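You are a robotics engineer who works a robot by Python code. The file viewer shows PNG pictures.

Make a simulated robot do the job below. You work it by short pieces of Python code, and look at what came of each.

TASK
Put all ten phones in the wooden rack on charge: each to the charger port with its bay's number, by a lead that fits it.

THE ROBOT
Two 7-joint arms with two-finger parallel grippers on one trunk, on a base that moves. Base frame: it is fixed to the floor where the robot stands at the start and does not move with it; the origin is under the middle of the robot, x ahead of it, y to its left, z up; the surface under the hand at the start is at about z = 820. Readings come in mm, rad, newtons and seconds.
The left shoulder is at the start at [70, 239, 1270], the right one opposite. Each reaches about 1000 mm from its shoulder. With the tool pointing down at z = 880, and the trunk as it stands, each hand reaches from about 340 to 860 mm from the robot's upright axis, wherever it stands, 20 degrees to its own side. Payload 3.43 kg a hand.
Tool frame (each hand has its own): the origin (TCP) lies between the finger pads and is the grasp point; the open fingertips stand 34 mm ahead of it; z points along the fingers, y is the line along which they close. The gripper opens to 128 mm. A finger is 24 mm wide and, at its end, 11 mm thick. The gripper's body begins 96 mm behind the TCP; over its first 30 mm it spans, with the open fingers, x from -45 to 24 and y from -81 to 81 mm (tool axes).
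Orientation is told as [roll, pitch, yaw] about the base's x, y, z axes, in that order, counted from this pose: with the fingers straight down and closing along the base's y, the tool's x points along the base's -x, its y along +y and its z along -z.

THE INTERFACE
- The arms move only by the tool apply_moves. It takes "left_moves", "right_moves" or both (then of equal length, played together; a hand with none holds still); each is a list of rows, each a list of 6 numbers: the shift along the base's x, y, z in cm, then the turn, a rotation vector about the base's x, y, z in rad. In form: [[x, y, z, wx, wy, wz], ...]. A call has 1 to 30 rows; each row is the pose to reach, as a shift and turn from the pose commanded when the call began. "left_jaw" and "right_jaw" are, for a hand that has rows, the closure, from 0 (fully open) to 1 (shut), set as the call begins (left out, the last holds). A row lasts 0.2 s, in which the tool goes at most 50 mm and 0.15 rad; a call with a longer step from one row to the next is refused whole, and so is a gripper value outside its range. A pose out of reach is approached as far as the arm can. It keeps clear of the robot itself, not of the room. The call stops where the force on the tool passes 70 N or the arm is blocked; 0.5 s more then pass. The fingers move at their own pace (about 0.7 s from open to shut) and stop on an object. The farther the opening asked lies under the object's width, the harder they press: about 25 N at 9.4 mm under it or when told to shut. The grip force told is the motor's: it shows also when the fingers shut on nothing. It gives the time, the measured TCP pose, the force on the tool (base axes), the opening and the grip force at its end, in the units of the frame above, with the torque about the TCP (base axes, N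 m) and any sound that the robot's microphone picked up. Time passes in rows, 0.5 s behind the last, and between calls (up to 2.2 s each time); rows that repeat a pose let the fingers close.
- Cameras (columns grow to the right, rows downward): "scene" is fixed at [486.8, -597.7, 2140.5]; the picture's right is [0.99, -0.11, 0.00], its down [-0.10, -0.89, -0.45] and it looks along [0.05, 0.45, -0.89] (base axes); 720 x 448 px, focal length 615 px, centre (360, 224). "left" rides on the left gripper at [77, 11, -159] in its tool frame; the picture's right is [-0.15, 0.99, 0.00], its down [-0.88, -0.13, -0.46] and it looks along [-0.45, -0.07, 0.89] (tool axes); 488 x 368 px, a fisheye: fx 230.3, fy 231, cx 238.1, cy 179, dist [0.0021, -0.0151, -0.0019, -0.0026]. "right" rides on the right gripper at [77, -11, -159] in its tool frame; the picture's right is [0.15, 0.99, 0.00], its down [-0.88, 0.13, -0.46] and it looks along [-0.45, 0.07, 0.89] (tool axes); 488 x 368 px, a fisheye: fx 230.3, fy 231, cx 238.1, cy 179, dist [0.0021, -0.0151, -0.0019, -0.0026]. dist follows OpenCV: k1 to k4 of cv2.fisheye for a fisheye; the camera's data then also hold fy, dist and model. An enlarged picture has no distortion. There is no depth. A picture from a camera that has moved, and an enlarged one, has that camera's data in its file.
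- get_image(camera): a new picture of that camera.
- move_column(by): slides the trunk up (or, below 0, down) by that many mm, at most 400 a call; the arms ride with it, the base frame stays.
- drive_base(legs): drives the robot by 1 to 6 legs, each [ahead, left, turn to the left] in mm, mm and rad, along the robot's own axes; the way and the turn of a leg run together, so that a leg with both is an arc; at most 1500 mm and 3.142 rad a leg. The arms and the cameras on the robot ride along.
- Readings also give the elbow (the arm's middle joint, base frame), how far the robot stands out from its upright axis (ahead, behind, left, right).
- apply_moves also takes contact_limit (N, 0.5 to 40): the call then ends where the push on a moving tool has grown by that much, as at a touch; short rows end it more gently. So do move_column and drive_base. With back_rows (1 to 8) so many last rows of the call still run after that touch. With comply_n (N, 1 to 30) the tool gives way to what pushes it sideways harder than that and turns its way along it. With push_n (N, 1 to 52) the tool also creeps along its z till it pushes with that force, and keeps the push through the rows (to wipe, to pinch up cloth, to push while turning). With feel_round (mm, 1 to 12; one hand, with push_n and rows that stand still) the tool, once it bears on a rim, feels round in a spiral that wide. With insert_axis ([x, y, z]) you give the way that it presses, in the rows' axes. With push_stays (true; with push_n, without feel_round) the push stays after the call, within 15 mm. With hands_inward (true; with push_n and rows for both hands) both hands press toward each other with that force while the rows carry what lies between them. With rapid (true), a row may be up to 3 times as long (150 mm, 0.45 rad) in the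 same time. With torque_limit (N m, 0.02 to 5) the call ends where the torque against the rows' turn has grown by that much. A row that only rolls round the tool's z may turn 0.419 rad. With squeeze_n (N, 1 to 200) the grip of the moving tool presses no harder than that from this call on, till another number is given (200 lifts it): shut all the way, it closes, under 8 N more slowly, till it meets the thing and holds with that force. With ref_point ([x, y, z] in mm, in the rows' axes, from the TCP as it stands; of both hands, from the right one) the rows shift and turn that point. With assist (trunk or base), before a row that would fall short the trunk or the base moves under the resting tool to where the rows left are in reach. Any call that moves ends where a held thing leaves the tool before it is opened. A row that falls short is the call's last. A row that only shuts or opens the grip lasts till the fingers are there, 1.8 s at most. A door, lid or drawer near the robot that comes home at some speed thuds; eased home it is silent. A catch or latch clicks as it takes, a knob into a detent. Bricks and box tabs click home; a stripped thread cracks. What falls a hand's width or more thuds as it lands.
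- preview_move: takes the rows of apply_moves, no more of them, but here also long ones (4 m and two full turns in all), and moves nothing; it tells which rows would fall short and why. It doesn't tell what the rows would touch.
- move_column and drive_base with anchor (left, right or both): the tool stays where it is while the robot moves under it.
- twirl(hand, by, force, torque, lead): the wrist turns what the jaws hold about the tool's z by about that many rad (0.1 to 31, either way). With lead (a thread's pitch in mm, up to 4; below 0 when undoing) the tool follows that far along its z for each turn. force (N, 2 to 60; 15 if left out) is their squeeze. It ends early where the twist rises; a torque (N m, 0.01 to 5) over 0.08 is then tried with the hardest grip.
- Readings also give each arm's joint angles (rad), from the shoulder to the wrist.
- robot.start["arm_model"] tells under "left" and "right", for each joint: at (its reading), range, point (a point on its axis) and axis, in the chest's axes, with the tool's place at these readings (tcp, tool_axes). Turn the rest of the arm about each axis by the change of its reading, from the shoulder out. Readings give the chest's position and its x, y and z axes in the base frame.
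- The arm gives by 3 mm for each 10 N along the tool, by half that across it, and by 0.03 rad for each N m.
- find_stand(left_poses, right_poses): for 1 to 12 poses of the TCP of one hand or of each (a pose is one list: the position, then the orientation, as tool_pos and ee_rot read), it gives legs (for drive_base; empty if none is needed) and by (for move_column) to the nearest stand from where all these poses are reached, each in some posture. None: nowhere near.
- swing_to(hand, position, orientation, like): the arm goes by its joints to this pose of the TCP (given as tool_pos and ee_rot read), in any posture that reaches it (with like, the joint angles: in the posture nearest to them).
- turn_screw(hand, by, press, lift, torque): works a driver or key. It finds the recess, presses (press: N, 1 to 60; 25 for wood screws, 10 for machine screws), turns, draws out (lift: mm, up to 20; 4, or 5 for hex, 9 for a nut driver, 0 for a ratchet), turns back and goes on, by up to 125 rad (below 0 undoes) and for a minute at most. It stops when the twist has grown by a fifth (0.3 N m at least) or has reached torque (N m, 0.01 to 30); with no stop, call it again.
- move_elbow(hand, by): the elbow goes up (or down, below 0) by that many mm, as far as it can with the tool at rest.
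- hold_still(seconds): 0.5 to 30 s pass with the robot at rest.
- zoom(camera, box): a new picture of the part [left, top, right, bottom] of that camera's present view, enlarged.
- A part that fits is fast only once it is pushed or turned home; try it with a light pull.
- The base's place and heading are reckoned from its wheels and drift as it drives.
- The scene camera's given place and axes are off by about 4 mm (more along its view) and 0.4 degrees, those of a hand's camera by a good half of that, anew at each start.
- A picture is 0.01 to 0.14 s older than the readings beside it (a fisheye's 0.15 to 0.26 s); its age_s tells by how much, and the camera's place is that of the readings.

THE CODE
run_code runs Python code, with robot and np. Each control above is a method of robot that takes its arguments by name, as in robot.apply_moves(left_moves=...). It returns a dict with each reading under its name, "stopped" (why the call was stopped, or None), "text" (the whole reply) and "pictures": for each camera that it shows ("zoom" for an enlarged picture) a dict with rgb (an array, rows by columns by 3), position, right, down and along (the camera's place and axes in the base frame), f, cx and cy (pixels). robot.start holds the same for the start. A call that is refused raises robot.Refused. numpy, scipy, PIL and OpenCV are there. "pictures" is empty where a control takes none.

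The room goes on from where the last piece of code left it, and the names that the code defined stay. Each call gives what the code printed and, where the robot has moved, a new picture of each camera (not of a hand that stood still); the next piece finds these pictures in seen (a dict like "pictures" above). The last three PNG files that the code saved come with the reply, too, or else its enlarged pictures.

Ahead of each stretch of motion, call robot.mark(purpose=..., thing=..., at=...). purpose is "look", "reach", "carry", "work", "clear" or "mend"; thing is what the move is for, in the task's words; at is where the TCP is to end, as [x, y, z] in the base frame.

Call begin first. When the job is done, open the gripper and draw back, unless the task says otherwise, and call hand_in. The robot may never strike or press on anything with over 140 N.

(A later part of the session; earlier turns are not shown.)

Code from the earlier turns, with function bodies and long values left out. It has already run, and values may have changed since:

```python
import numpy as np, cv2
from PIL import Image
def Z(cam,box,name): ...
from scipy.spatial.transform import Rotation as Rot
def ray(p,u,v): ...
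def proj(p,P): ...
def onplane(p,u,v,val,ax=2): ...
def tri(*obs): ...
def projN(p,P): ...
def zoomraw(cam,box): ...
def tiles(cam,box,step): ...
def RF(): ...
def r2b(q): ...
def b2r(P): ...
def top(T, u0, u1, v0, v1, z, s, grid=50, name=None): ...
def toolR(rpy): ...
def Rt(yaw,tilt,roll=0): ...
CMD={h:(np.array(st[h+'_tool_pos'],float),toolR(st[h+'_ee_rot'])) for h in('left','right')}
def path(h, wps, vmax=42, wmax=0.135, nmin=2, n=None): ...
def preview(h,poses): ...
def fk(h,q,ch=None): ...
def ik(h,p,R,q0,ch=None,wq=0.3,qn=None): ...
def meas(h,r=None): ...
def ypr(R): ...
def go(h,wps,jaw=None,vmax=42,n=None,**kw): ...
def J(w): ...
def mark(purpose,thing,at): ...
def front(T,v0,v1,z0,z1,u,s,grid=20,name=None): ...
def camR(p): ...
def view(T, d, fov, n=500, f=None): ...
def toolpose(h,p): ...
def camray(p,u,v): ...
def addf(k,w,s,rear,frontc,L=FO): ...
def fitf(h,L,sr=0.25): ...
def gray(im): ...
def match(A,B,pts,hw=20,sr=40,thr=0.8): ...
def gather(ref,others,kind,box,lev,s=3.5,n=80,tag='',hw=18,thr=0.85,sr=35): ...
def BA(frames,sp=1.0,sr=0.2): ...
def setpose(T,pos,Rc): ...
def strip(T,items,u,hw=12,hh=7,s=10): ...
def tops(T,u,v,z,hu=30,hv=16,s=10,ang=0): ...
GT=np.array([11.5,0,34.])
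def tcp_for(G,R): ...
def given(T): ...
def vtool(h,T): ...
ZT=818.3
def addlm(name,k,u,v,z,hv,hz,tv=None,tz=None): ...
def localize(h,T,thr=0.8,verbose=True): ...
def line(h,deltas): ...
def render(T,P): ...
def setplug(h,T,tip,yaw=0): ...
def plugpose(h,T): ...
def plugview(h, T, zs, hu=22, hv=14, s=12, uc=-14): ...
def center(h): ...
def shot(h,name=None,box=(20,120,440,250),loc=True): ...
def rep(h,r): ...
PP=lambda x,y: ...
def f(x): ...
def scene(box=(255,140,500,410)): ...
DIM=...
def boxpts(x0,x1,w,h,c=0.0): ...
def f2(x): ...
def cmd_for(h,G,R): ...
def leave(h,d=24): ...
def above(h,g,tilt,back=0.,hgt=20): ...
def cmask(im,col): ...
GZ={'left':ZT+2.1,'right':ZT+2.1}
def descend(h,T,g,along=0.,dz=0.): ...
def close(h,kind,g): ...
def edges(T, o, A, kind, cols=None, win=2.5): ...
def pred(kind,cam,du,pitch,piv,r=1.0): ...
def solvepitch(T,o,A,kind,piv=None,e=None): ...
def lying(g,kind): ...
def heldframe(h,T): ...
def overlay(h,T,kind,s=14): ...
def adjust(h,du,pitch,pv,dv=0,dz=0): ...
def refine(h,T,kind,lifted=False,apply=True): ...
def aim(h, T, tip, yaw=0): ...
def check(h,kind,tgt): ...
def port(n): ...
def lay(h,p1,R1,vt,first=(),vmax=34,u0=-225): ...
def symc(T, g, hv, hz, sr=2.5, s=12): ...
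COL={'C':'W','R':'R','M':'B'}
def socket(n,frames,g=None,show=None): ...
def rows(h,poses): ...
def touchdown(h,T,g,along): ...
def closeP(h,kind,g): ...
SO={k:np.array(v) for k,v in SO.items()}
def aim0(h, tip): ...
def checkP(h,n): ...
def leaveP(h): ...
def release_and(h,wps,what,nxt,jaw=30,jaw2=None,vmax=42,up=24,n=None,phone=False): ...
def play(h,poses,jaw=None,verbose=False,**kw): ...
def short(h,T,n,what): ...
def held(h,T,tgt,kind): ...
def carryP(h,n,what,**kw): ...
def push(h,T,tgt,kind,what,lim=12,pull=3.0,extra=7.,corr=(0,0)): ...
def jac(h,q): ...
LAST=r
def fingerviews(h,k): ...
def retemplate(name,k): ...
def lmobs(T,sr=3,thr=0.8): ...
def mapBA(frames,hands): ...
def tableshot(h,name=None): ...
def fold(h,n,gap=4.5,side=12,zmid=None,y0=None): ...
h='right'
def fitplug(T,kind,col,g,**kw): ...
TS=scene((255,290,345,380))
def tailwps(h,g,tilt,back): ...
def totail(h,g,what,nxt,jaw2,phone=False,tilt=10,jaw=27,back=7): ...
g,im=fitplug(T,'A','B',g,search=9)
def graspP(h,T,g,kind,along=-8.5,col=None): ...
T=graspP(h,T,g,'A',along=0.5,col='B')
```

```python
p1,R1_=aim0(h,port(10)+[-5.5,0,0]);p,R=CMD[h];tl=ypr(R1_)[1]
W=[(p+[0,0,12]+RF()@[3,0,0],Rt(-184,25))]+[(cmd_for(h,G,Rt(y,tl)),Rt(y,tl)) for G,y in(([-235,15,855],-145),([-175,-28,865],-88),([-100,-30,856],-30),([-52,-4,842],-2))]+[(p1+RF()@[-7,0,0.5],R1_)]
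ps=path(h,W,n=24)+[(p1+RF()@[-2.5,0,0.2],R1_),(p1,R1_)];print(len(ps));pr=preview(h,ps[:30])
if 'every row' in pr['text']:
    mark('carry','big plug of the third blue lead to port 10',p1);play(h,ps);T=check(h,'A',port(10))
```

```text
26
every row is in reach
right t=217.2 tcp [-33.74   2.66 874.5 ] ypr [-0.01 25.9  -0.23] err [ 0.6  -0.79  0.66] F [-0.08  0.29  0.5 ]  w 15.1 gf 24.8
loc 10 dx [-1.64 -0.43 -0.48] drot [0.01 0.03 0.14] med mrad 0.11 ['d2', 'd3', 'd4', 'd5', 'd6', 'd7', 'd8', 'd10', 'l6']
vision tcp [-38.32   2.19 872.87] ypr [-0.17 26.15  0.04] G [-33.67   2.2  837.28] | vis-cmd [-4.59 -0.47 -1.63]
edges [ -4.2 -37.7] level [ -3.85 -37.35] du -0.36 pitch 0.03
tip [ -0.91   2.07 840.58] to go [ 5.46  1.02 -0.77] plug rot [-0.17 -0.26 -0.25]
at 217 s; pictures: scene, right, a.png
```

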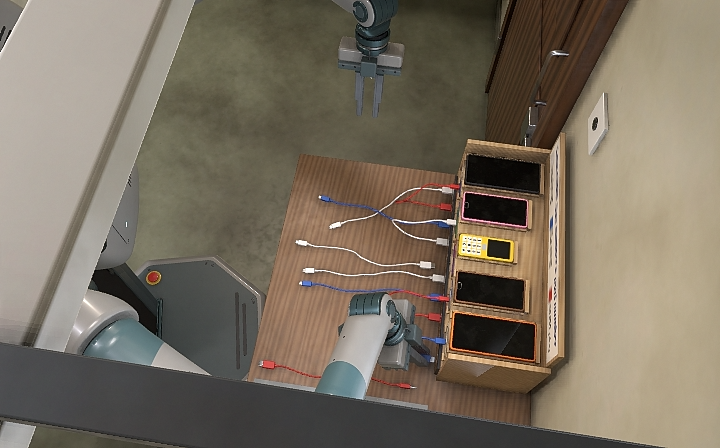

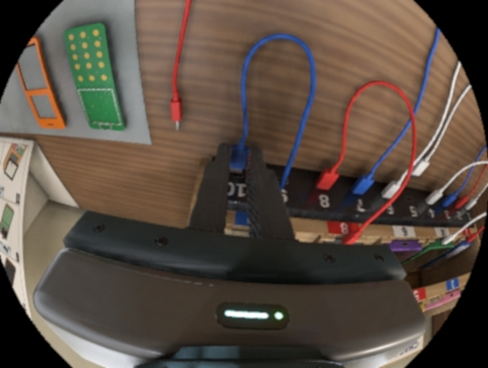

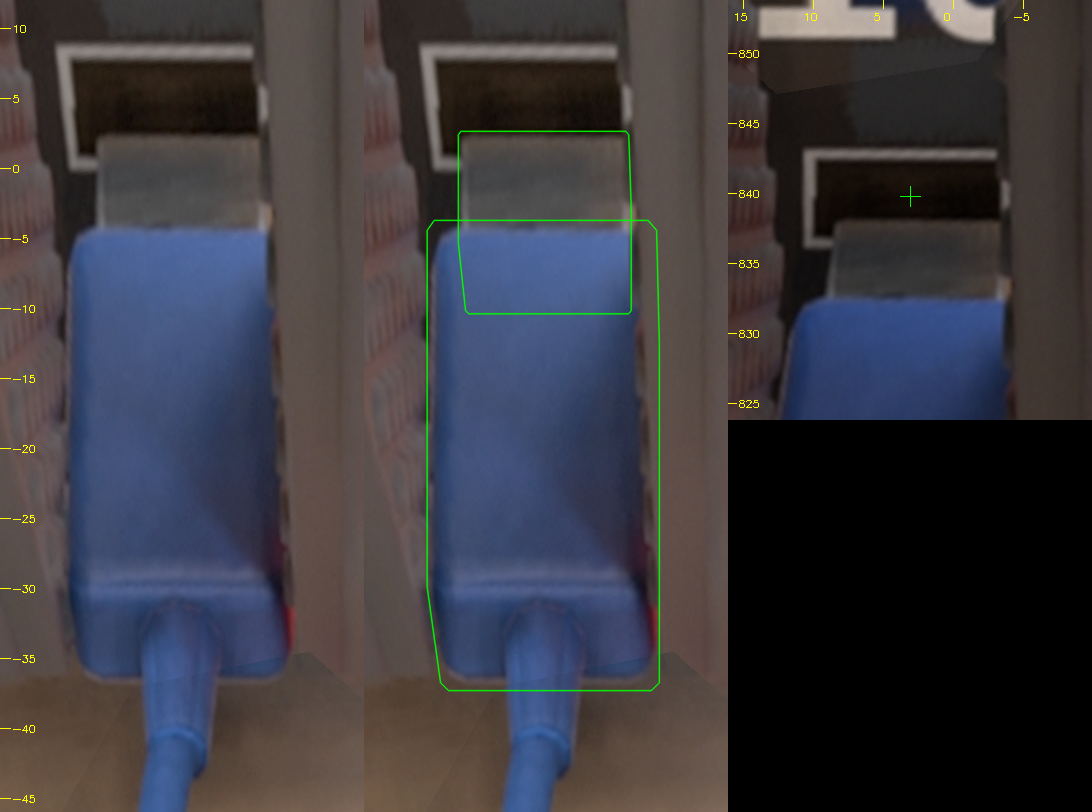

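```python
adjust(h,-0.35,0,(0,0),dv=-0.2)
T,ok=push(h,T,port(10),'A','big plug of the third blue lead into port 10',pull=3.5,corr=(0.25,-0.2))
TS=scene((330,200,460,400));top(TS,-260,20,-90,300,822,3,name='b.png');
Z('right',[220,10,420,240],'c.png');
```

```text
>> stopped in row 13 (right hand): the force on the tool changed by as much as was asked; the commanded pose now lies on the row's line, as far along as the tool got
right t=220.2 tcp [-23.14   4.46 873.2 ] ypr [ 0.1  25.95 -0.17] err [-9.82  0.33 -0.33] F [-0.03 -1.04  0.3 ]  w 15.1 gf 24.6
advanced [10.59  1.8  -1.3 ] needed 13.810883765565919
loc 10 dx [-0.7  -0.18  1.22] drot [ 0.06 -0.03  0.09] med mrad 0.11 ['d2', 'd3', 'd4', 'd5', 'd6', 'd7', 'd8', 'd10', 'l6']
vision tcp [-27.41   3.59 872.51] ypr [-0.16 26.2   0.1 ] G [-22.72   3.63 836.92] | vis-cmd [-4.27 -0.88 -0.69]
NO SNAP tip rel [5.13 0.22 0.43]
at 220 s; pictures: scene, right, a.png, b.png, c.png
```

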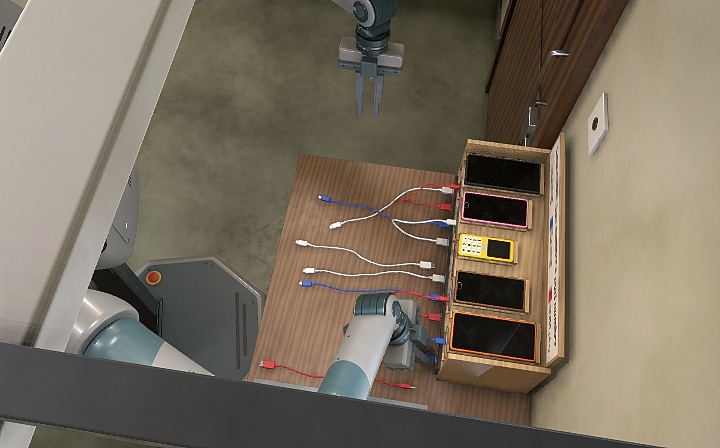

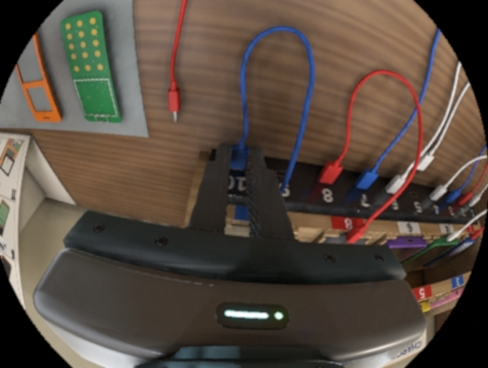

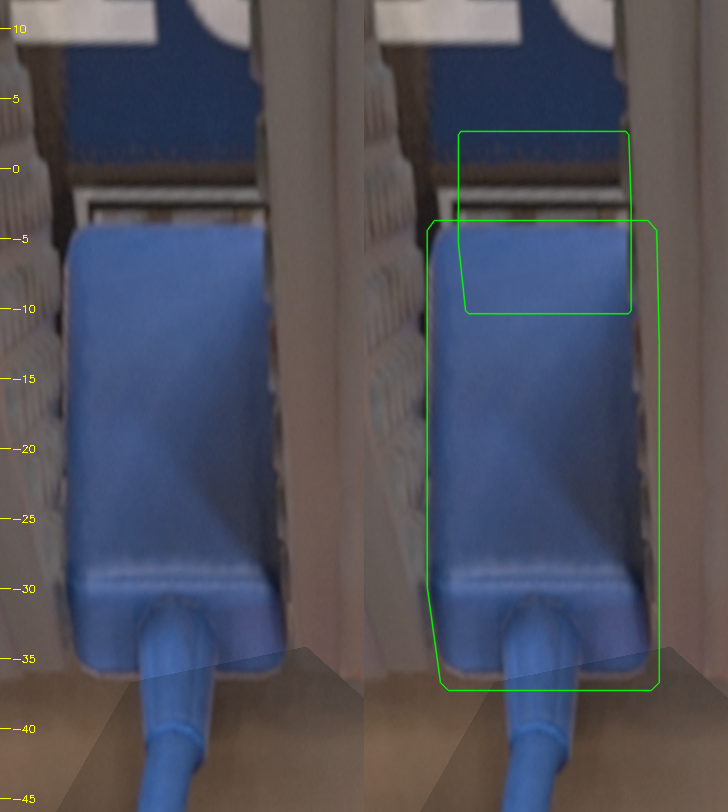

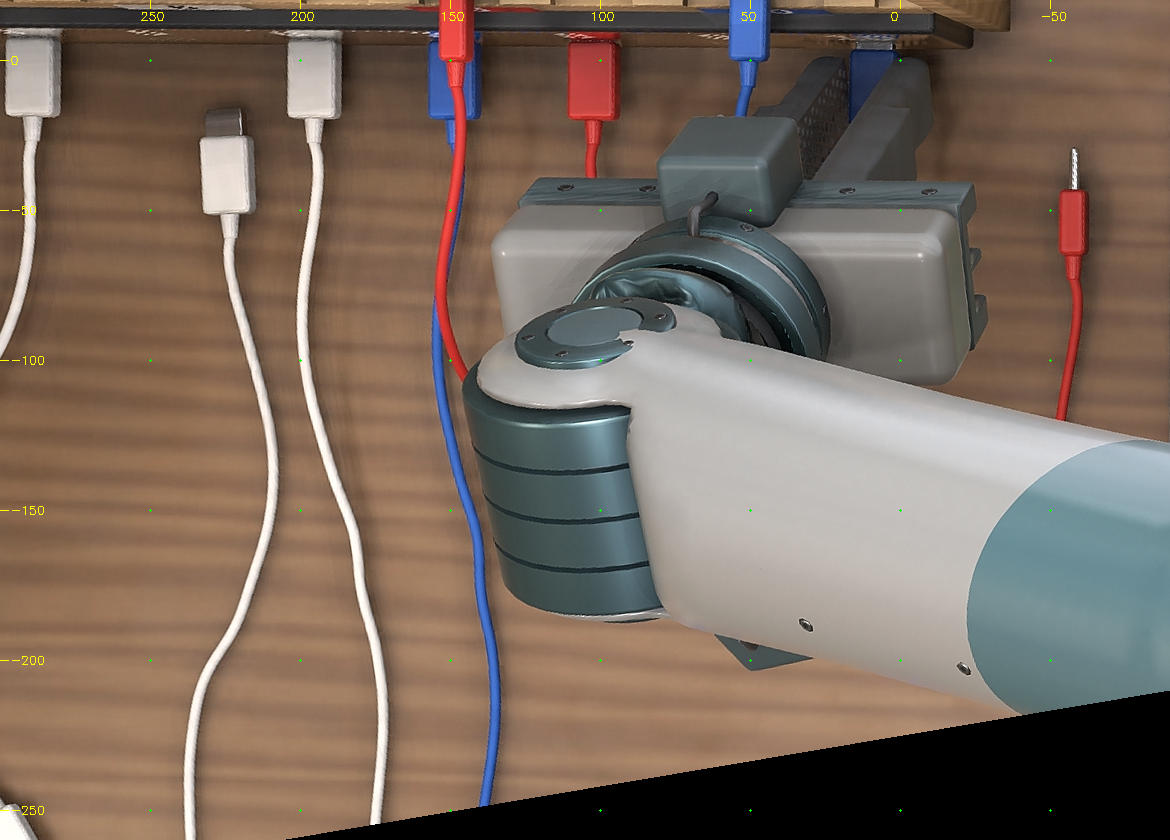

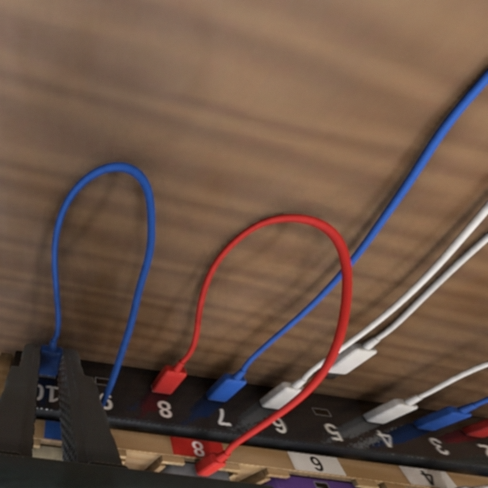

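```python
mark('work','big plug of the third blue lead into port 10',CMD[h][0]+RF()@[3,0,0])
r=play(h,line(h,[[x,0,-0.3] for x in np.arange(1.0,11.5,1.0)]+[[11,0,-0.3]]*2),contact_limit=20)
ok='snap' in r['text']
if ok:
    F=(np.array(r[h+'_wrist_force'])@RF())[0];b=(3.5-F)/2.9
    mark('work','light pull on the plug in port 10',CMD[h][0]+RF()@[-b,0,0]);r=play(h,line(h,[[-b*0.7,0,0]]+[[-b,0,0]]*3))
T=shot(h);print(plugpose(h,T)[0]-port(10));Image.fromarray(overlay(h,T,'A')).save('a.png')
```

```text
>> heard: snap
right t=222.9 tcp [-21.34   5.46 873.4 ] ypr [ 0.27 25.21 -0.06] err [-9.2  1.   0.5] F [-16.89  -2.25   5.3 ] Fmean [-16.41  -2.44   5.31] w 15.0 gf 24.6
right t=223.8 tcp [-21.75   5.46 873.  ] ypr [ 0.05 25.84 -0.23] err [ 6.62 -0.01 -0.4 ] F [-3.53 -1.88  1.9 ] Fmean [-4.23 -2.11  3.4 ] w 15.0 gf 24.9
loc 10 dx [ 0.45 -0.43 -0.77] drot [-0.06 -0.01  0.04] med mrad 0.09 ['d2', 'd3', 'd4', 'd5', 'd6', 'd7', 'd8', 'd10', 'l6']
vision tcp [-25.17   3.62 872.46] ypr [-0.12 26.09  0.11] G [-20.54   3.67 836.86] | vis-cmd [-3.42 -1.84 -0.54]
[7.31 0.29 0.31]
at 224 s; pictures: scene, a.png
```

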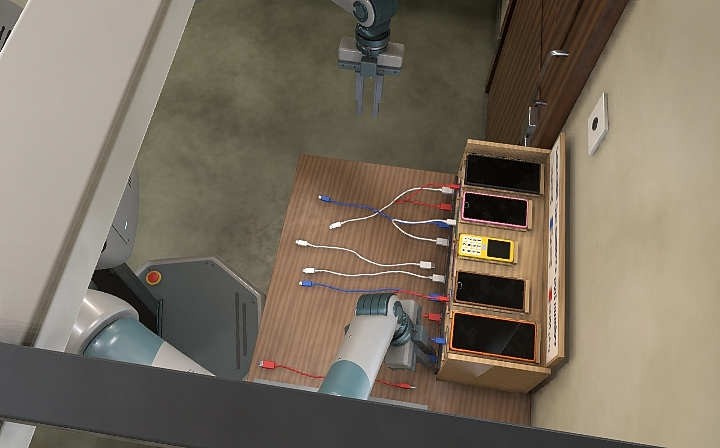

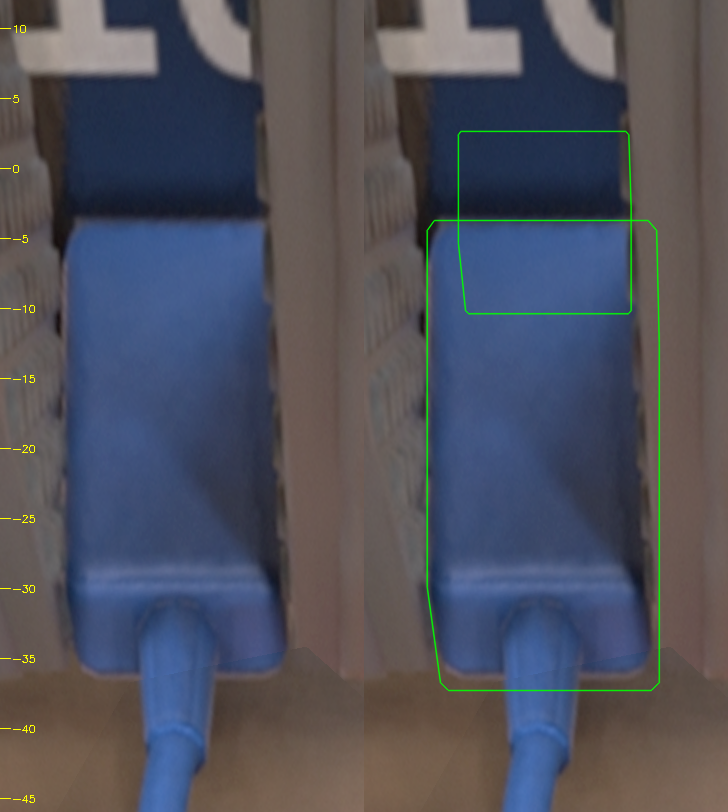

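```python
r=play(h,line(h,[[-2.5,0,0]]+[[-3.6,0,0]]*3))
T=shot(h);d=plugpose(h,T)[0]-port(10);print(d)
TS=scene((390,230,470,300));g,im=fitplug(TS,'A','W',(-51,224,2))
if d[0]>6.9:
    w=above(h,g,25)
    mark('clear','plug in port 10',CMD[h][0]+[0,0,90]);play(h,[CMD[h]],jaw=J(24))
    p,R=CMD[h]
    mark('reach','big plug of the third white lead',w[0])
    go(h,[(p+RF()@[-9,-3,20],R),(cmd_for(h,[-62,-4,915],R),R),(cmd_for(h,[-72,110,930],w[1]),w[1]),(cmd_for(h,[-66,216,905],w[1]),w[1]),w],jaw=J(26),vmax=36)
    T=shot(h);g,im=fitplug(T,'A','W',g);Image.fromarray(im).save('a.png')
```

```text
right t=224.7 tcp [-20.95   4.01 874.  ] ypr [-0.01 26.3   0.06] err [ 4.4  -1.44  1.  ] F [4.96 0.81 1.6 ] Fmean [ 3.6  -0.74  1.41] w 15.0 gf 24.6
loc 10 dx [0.82 0.87 0.7 ] drot [ 0.04 -0.06 -0.01] med mrad 0.10 ['d2', 'd3', 'd4', 'd5', 'd6', 'd7', 'd8', 'd10', 'l6']
vision tcp [-25.42   3.53 872.19] ypr [-0.16 26.52  0.24] G [-20.53   3.66 836.63] | vis-cmd [-4.47 -0.48 -1.81]
[7.3  0.28 0.32]
plug A W [-51.16 223.2    1.88] score 495
right t=226.2 tcp [-21.     4.21 873.9 ] ypr [-0.01 26.24 -0.06] err [-0.05  0.19 -0.1 ] F [-0.62 -0.37  0.2 ] Fmean [ 0.46 -0.2  -0.16] w 23.9 gf 0.1
right t=230.0 tcp [-61.9  223.29 874.6 ] ypr [ 2.34 24.87 -0.17] err [-4.68 -0.21 -2.87] F [-0.46  0.19  0.3 ]  w 26.3 gf 0.2
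loc 9 dx [ 0.84  2.02 -0.31] drot [ 0.07 -0.04  0.07] med mrad 0.15 ['d1', 'd2', 'd5', 'p5', 'd7', 'd8', 'd9', 'p9', 'd10']
vision tcp [-64.37 224.07 874.31] ypr [ 2.07 25.05  0.05] G [-60.4  224.25 838.64] | vis-cmd [-2.47  0.79 -0.29]
plug A W [-52.56 223.53   2.87] score 452
at 230 s; pictures: scene, right, a.png
```

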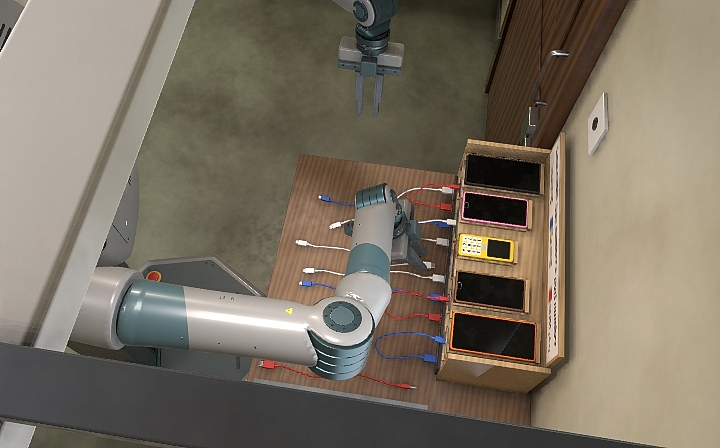

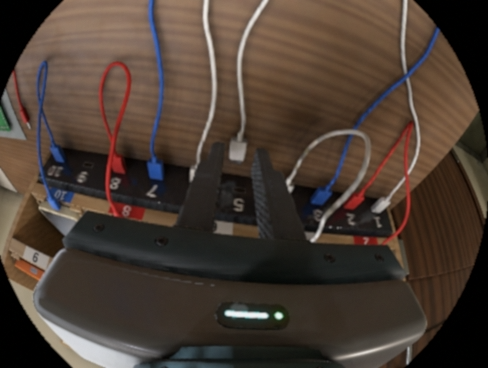

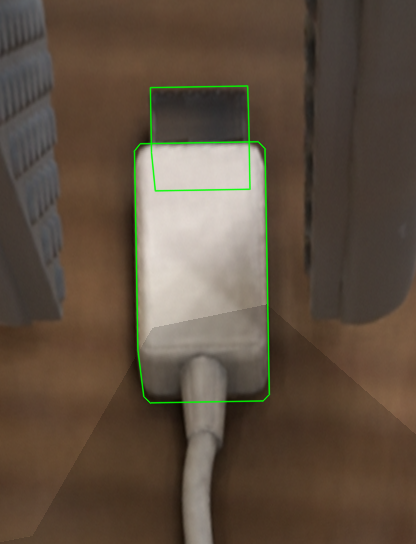

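```python
descend(h,T,g,along=1.0,dz=0.0)
T,ref=close(h,'A',g);refine(h,T,'A');Image.fromarray(overlay(h,T,'A')).save('a.png')
def lay2(h,p1,R1,vt,first,vmax=36,vin=None):
    vp=b2r(p1)[1];vin=vp if vin is None else vin;w=list(first)
    for (u,z,v) in((-280,1125,vt),(-195,1075,vt),(-112,985,(vt+vin)/2),(-66,885,vin)):
        w.append((cmd_for(h,[u,v,z],R1),R1))
    ps=path(h,w+[(p1+RF()@[-10,(vin-vp)*0.5,4],R1)],vmax=vmax)
    return ps+[(p1+RF()@[-3.5,(vin-vp)*0.12,0.8],R1),(p1,R1)]
p1,R1_=aim0(h,port(9)+[-5.5,0,0]);R=CMD[h][1]
first=[(cmd_for(h,[-75,224,900],R),R),(cmd_for(h,[-160,224,1050],R),R),(cmd_for(h,[-240,190,1150],R),R),(cmd_for(h,[-275,100,1158],R),R)]
ps=lay2(h,p1,R1_,62,first,vmax=40,vin=64);print(len(ps));pr=preview(h,ps[:30])
```

```text
descend [  8.84  -0.72 -18.94] dyaw 0.8
right t=231.6 tcp [-51.86 222.15 857.2 ] ypr [ 2.8  24.81 -0.17] err [ 1.2  -0.42  1.54] F [-0.17  0.26 -1.1 ]  w 26.3 gf 0.0
right t=232.4 tcp [-51.84 222.05 856.9 ] ypr [ 2.74 24.69 -0.4 ] err [ 0.03 -0.1  -0.3 ] F [ 0.41  0.42 -0.2 ] Fmean [-0.11  0.11  0.19] w 14.9 gf 24.9
loc 10 dx [ 1.39  1.14 -0.76] drot [-0.   -0.03  0.08] med mrad 0.13 ['d1', 'd2', 'd3', 'd5', 'p5', 'd7', 'd8', 'd9', 'p9', 'd10']
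vision tcp [-54.65 222.92 856.08] ypr [ 2.6  24.95 -0.12] G [-50.74 223.03 820.4 ] | vis-cmd [-2.82  0.87 -0.82]
tip in tool [-18.5    0.02  45.86]
edges [ -4.  -37.2] level [ -4.04 -37.19] du -0.01 pitch 0.13
26
right hand would fall short: row 14 (row 14: joint 4 at its end (1 is at the shoulder); short by 9.0 mm and 0.0 rad; another posture of the arm reaches the last pose; with assist the robot looks for a place from which the rows are in reach)
at 232 s; pictures: scene, right, a.png
```

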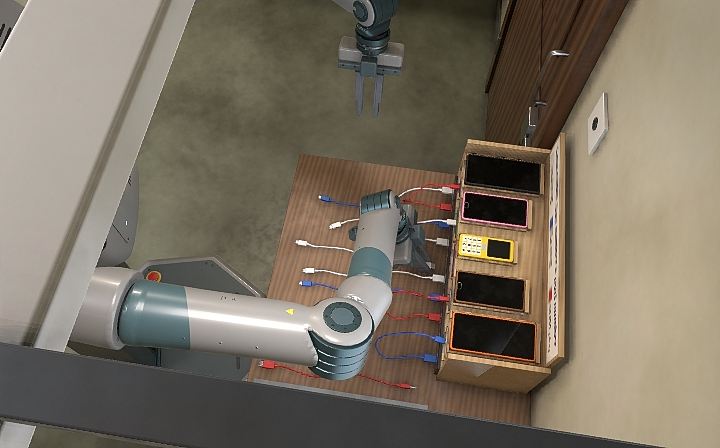

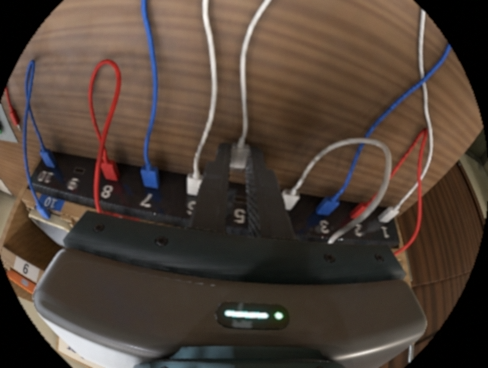

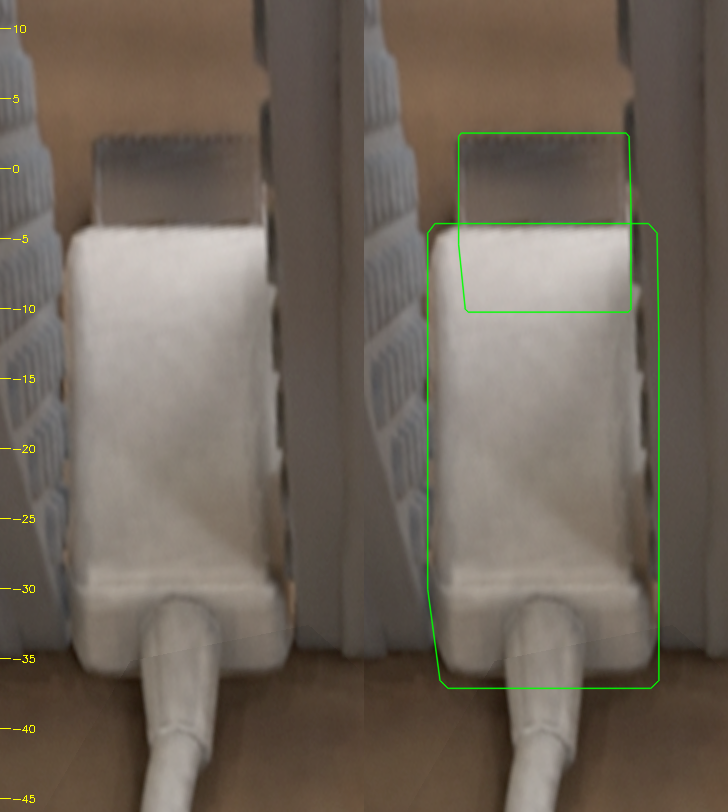

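```python
def lay2(h,p1,R1,vt,first,vmax=36,vin=None,u0=-272):
    vp=b2r(p1)[1];vin=vp if vin is None else vin;w=list(first)
    for (u,z,v,tl) in((u0,1125,vt,12),(-192,1075,vt,16),(-112,985,(vt+vin)/2,22),(-66,885,vin,None)):
        Rr=R1 if tl is None else Rt(0,tl);w.append((cmd_for(h,[u,v,z],Rr),Rr))
    ps=path(h,w+[(p1+RF()@[-10,(vin-vp)*0.5,4],R1)],vmax=vmax)
    return ps+[(p1+RF()@[-3.5,(vin-vp)*0.12,0.8],R1),(p1,R1)]
first=[(cmd_for(h,G,Rt(0,tl)),Rt(0,tl)) for G,tl in(([-75,224,900],24),([-160,224,1050],18),([-240,190,1150],13),([-268,100,1158],12))]
ps=lay2(h,p1,R1_,62,first,vmax=37,vin=64);print(len(ps));pr=preview(h,ps[:30])
if 'every row' in pr['text']:
    mark('carry','big plug of the third white lead to port 9',p1);play(h,ps);T=check(h,'A',port(9))
    TS=scene();top(TS,-390,20,-90,470,822,2,name='b.png');
```

```text
28
every row is in reach
right t=238.9 tcp [-31.42  49.25 875.2 ] ypr [-0.01 24.98  0.29] err [ 1.65 -0.75  0.05] F [-1.45 -0.39 -0.3 ]  w 14.8 gf 24.4
loc 11 dx [-0.44 -0.1   0.02] drot [ 0.03 -0.01  0.01] med mrad 0.18 ['d2', 'd3', 'd4', 'd5', 'd6', 'd7', 'd9', 'd10', 'l2', 'l6']
vision tcp [-36.36  48.55 874.4 ] ypr [-0.22 25.07  0.62] G [-32.36  48.91 838.73] | vis-cmd [-4.94 -0.69 -0.8 ]
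edges [ -4.05 -37.65] level [ -4.06 -37.17] du -0.47 pitch 1.42
tip [ -0.18  48.93 840.78] to go [ 4.73  0.5  -0.9 ] plug rot [ 0.67 -0.26  0.09]
at 239 s; pictures: scene, right, a.png, b.png
```

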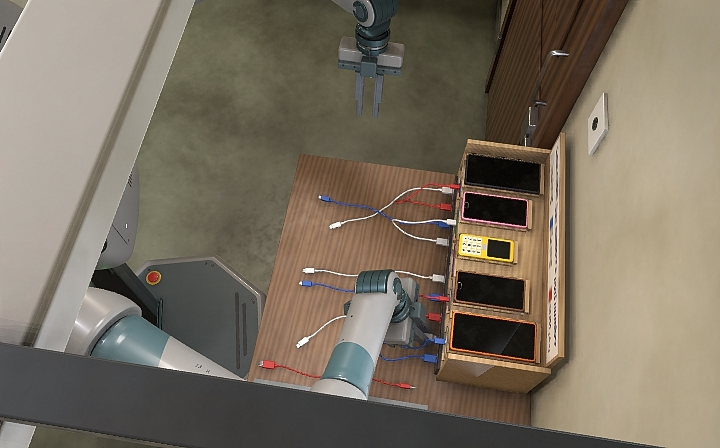

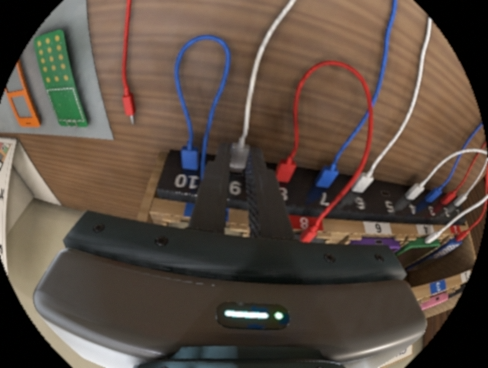

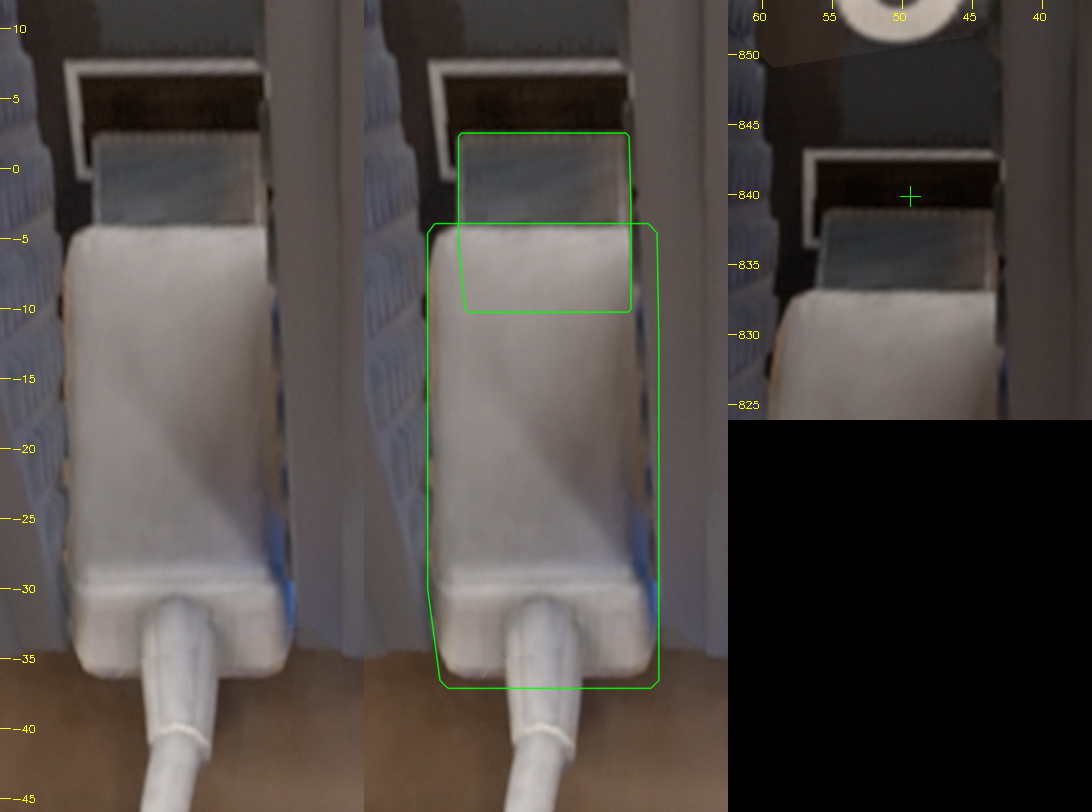

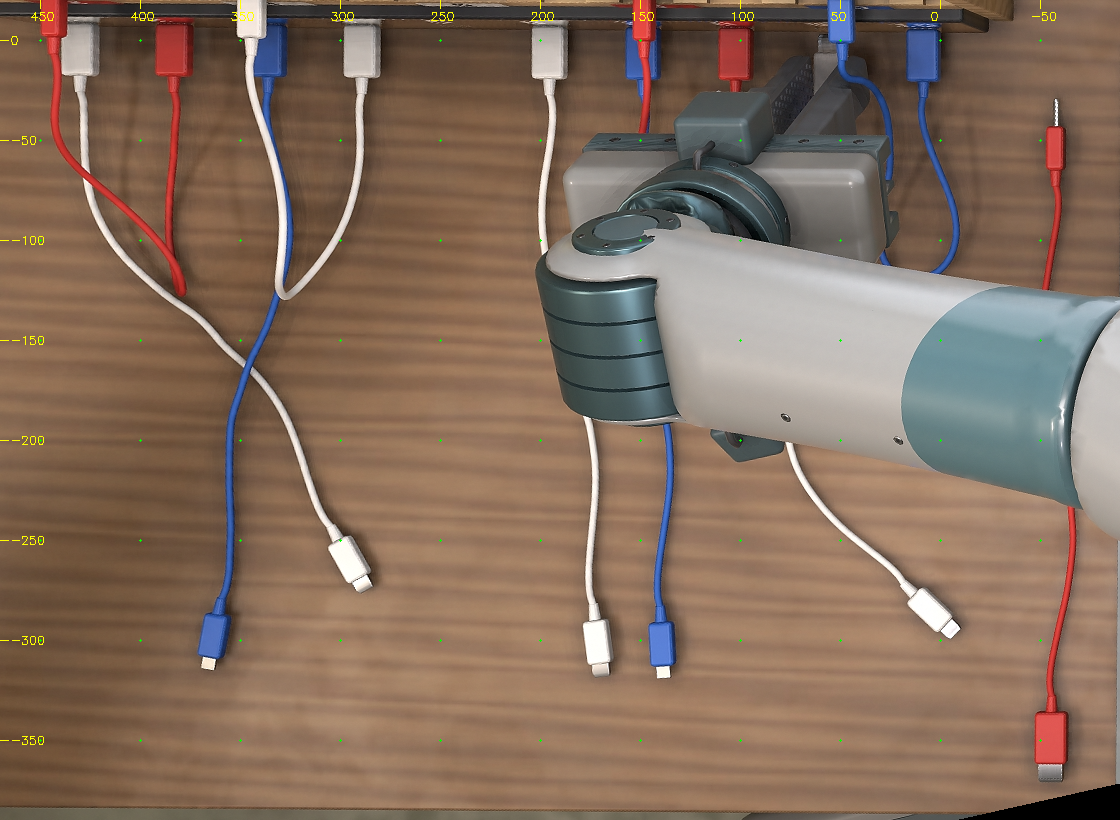

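```python
Z('scene',[405,322,460,368],'a.png');Z('right',[175,160,235,230],'b.png')
TS=scene((400,315,460,370));top(TS,-80,30,-30,80,900,7,grid=10,name='c.png');
```

```text
at 239 s; pictures: a.png, b.png, c.png
```

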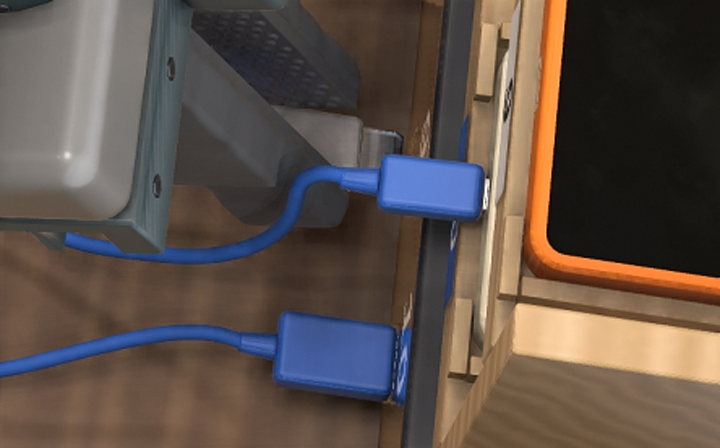

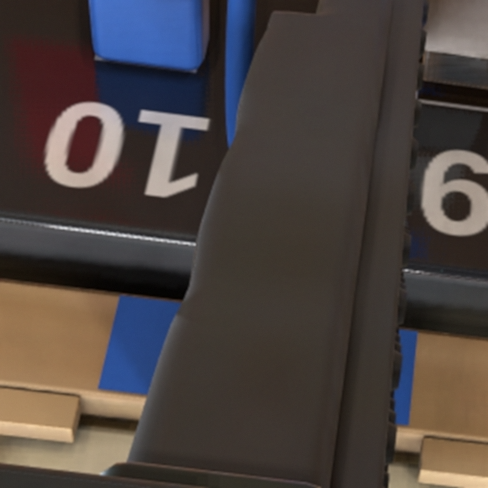

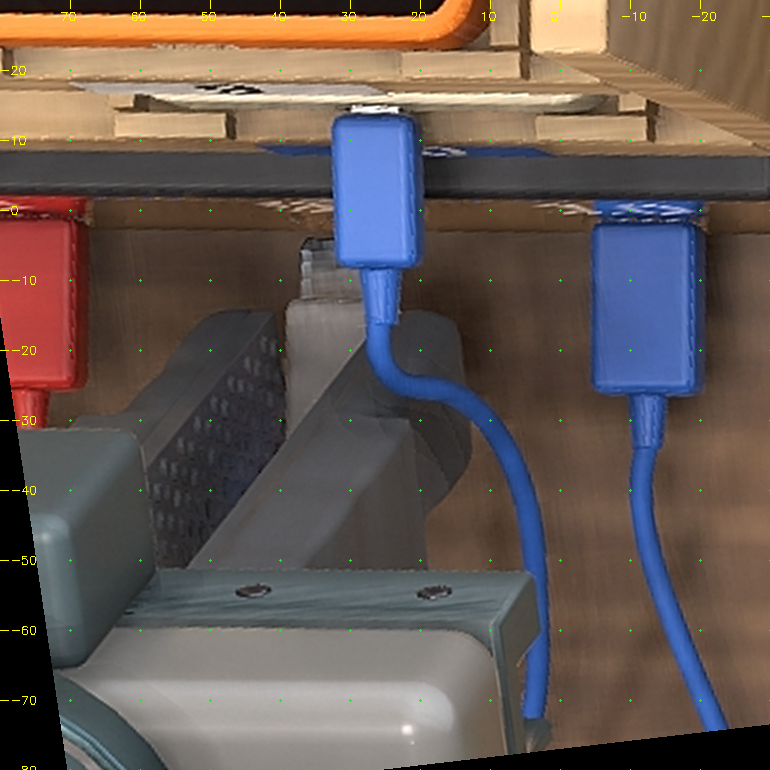

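```python
T,ok=push(h,T,port(9),'A','big plug of the third white lead into port 9',pull=3.5,corr=(0.25,-0.2),lim=15,extra=8)
Z('scene',[405,322,460,368],'b.png');
```

```text
>> heard: snap | stopped in row 18 (right hand): the force on the tool changed by as much as was asked; the commanded pose now lies on the row's line, as far along as the tool got
right t=243.0 tcp [-20.86  50.42 875.  ] ypr [-0.41 24.52 -0.06] err [-9.98  0.42  0.9 ] F [-5.7  -2.67  1.6 ]  w 14.8 gf 25.1
advanced [10.56  1.17 -0.2 ] needed 12.732902135299849
right t=243.8 tcp [-21.22  50.22 874.9 ] ypr [-0.36 24.98 -0.  ] err [ 2.81 -0.2  -0.1 ] F [ 3.36  0.59 -0.8 ] Fmean [ 2.82  0.1  -0.65] w 14.8 gf 24.8
loc 11 dx [ 0.89  1.34 -0.83] drot [ 0.02 -0.02  0.01] med mrad 0.19 ['d2', 'd3', 'd4', 'd5', 'd6', 'd7', 'd8', 'd9', 'd10', 'l6']
vision tcp [-24.26  49.92 873.81] ypr [-0.56 25.08  0.34] G [-20.26  50.08 838.14] | vis-cmd [-3.04 -0.3  -1.09]
snap tip rel [7.37 0.43 0.31]
at 244 s; pictures: scene, right, a.png, b.png
```

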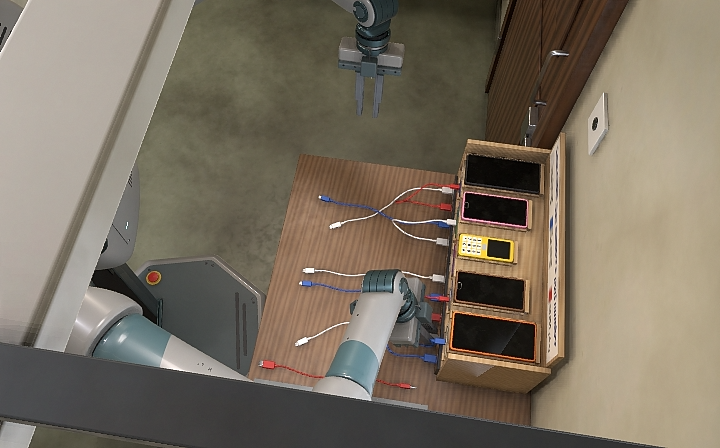

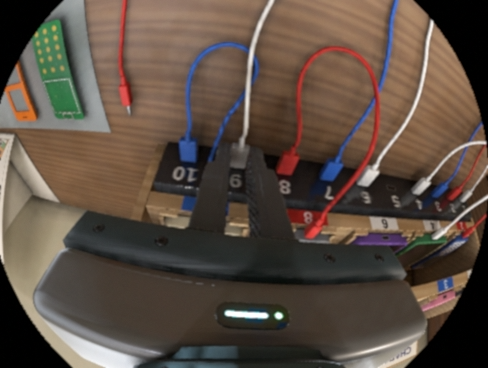

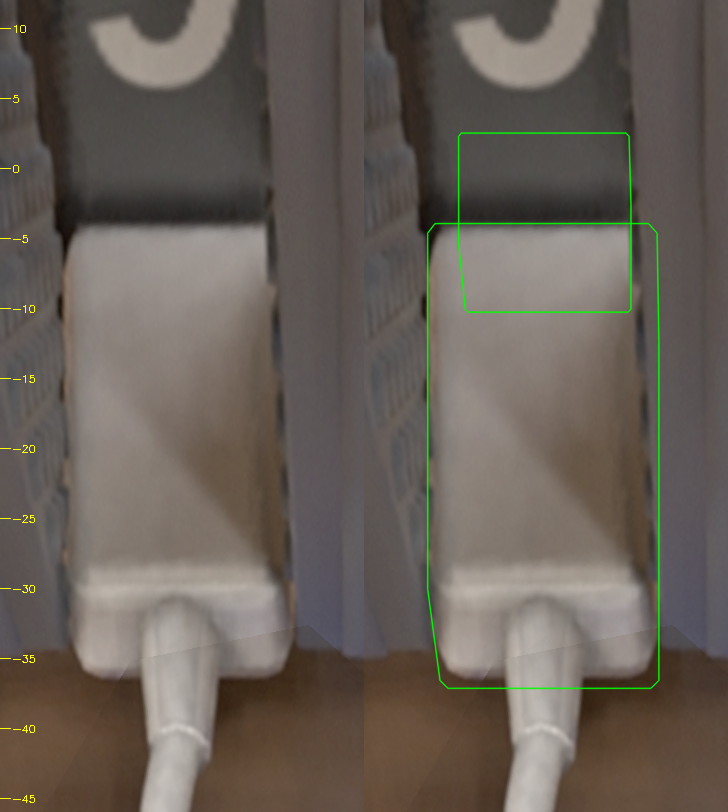

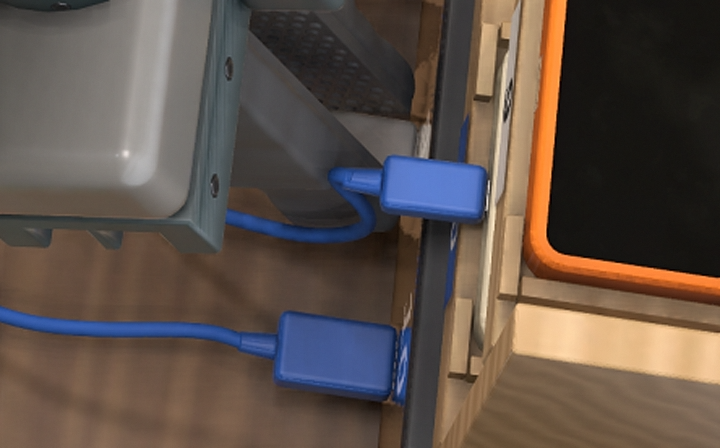

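```python
TS=scene((250,330,330,400));g,im=fitplug(TS,'A','R',(-336,-56,180))
p,R=CMD[h];gg=g+[3.5,-2.7,0];w=above(h,[gg[0],gg[1],gg[2]-360],25);w=(w[0]+RF()@[6,0,0],w[1])
W=[(p+RF()@[-26,3,14],R),(cmd_for(h,[-100,52,925],Rt(-10,25)),Rt(-10,25)),(cmd_for(h,[-220,0,925],Rt(-80,20)),Rt(-80,20)),(cmd_for(h,[-305,-50,885],Rt(-150,23)),Rt(-150,23)),w]
ps=path(h,W,n=26);print(len(ps));pr=preview(h,(ps+[(w[0]-[0,0,23],w[1])])[-30:])
if 'every row' in pr['text']:
    mark('clear','plug in port 9',W[0][0]);play(h,[CMD[h]],jaw=J(22))
    mark('reach','big plug of the third red lead',w[0]);play(h,path(h,W,n=26))
    g[2]-=360
    T=shot(h,loc=False);g,im=fitplug(T,'A','R',g,search=9);Image.fromarray(im).save('a.png')
    Z('scene',[375,305,460,375],'b.png')
```

```text
plug A R [-335.37  -55.94  179.38] score 443
26
every row is in reach
right t=245.0 tcp [-23.5   51.78 873.3 ] ypr [ 0.05 24.58 -0.11] err [-2.28  1.56 -1.6 ] F [-1.73  0.26  0.9 ] Fmean [ 1.75 -0.3  -0.74] w 22.1 gf 0.2
right t=250.7 tcp [-318.46  -62.56  879.7 ] ypr [178.98  24.81   0.29] err [ 1.37 -3.35  2.23] F [-0.08  0.29  0.3 ]  w 22.1 gf 0.1
vision tcp [-322.97  -64.52  877.92] ypr [178.78  25.01   0.49] G [-326.93  -64.73  842.24] | vis-cmd [-4.5  -1.96 -1.78]
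plug A R [-333.17  -61.86 -180.37] score 490
at 251 s; pictures: scene, right, a.png, b.png
```

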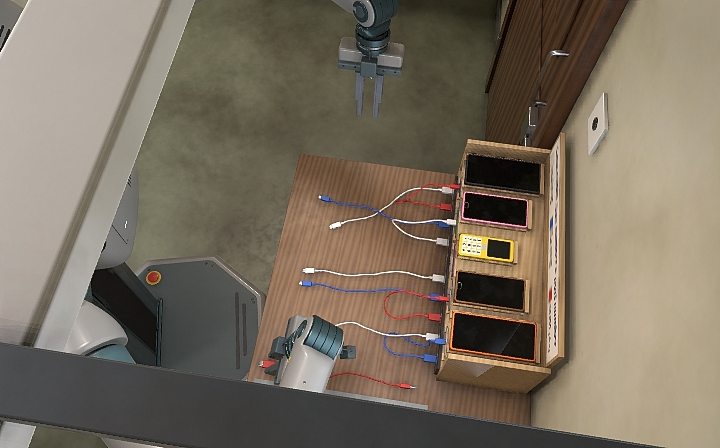

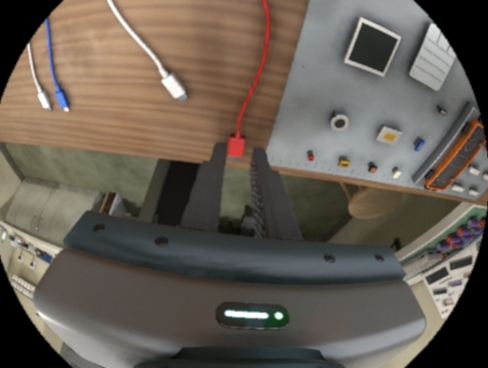

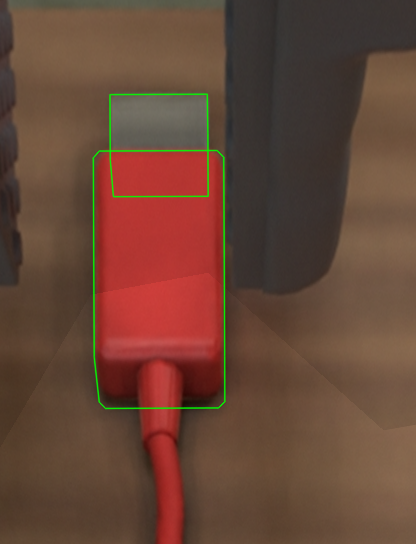

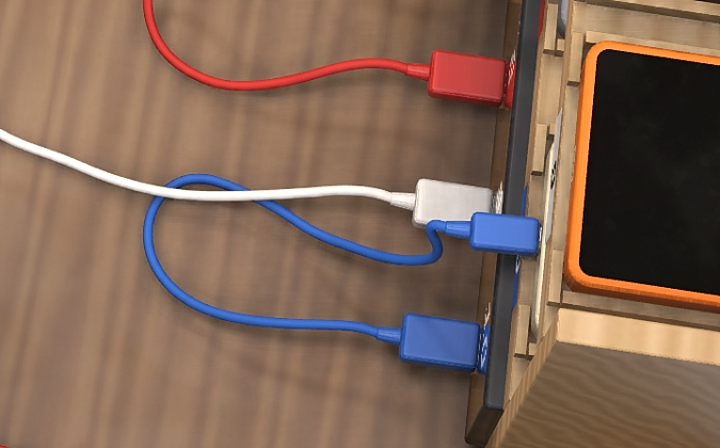

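```python
def touchdown(h,T,g,along,jaw=None):
    p,Rv=vtool(h,T);pc,Rc=CMD[h]
    dy=((g[2]-ypr(Rv)[0]+180)%360)-180;Rz=Rot.from_euler('z',dy,degrees=True).as_matrix()
    assert abs(dy)<25
    a=np.radians(g[2]);e=np.array([np.cos(a),np.sin(a),0])
    G=np.array([g[0],g[1],GZ[h]+3.0])+e*along;d=r2b(G)-(Rz@Rv)@GT-p
    print('descend',d@RF(),'dyaw %.1f'%dy);ps=[];assert np.linalg.norm(d)<35
    for fz,fx in((0.2,0.4),(0.45,0.75),(0.7,0.95),(0.9,1),(1,1)): ps.append((pc+d*[fx,fx,fz],Rot.from_euler('z',dy*fx,degrees=True).as_matrix()@Rc))
    ps+=[(pc+d-[0,0,0.8*i],ps[-1][1]) for i in range(1,12)]
    return play(h,ps,jaw=jaw or JAW.pop(h,None),contact_limit=3)
JAW={h:J(26)}
T=graspP(h,T,g,'A',along=0.0,col='R')
```

```text
descend [ -6.25   2.93 -19.54] dyaw 0.8
>> stopped in row 12 (right hand): the force on the tool changed by as much as was asked; the commanded pose now lies on the row's line, as far along as the tool got
right t=253.6 tcp [-325.34  -58.91  856.3 ] ypr [179.84  24.92   0.29] err [-0.63  0.72  4.94] F [0.04 0.22 0.5 ]  w 26.0 gf 0.0
vision tcp [-330.36  -60.42  855.75] ypr [179.56  25.2    0.5 ] G [-334.43  -60.69  820.1 ] | vis-cmd [-5.02 -1.51 -0.55]
z fix -0.62
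plug A R [-335.73  -59.82 -179.58] score 508
rear ahead of G 1.31, aside -0.86, yaw diff 0.9
tip in tool [-21.65  -0.11  46.47]
right t=254.3 tcp [-325.31  -59.01  856.5 ] ypr [179.84  24.92   0.29] err [ 0.03 -0.1   0.2 ] F [ 1.02 -0.35 -0.4 ] Fmean [-0.11  0.01 -0.2 ] w 14.8 gf 25.1
vision tcp [-330.35  -60.48  855.99] ypr [179.54  25.25   0.5 ] G [-334.46  -60.75  820.33] | vis-cmd [-5.04 -1.47 -0.51]
edges [ -3.5  -36.75] level [ -3.89 -37.32] du 0.31 pitch -0.67
at 254 s; pictures: scene, right, a.png
```

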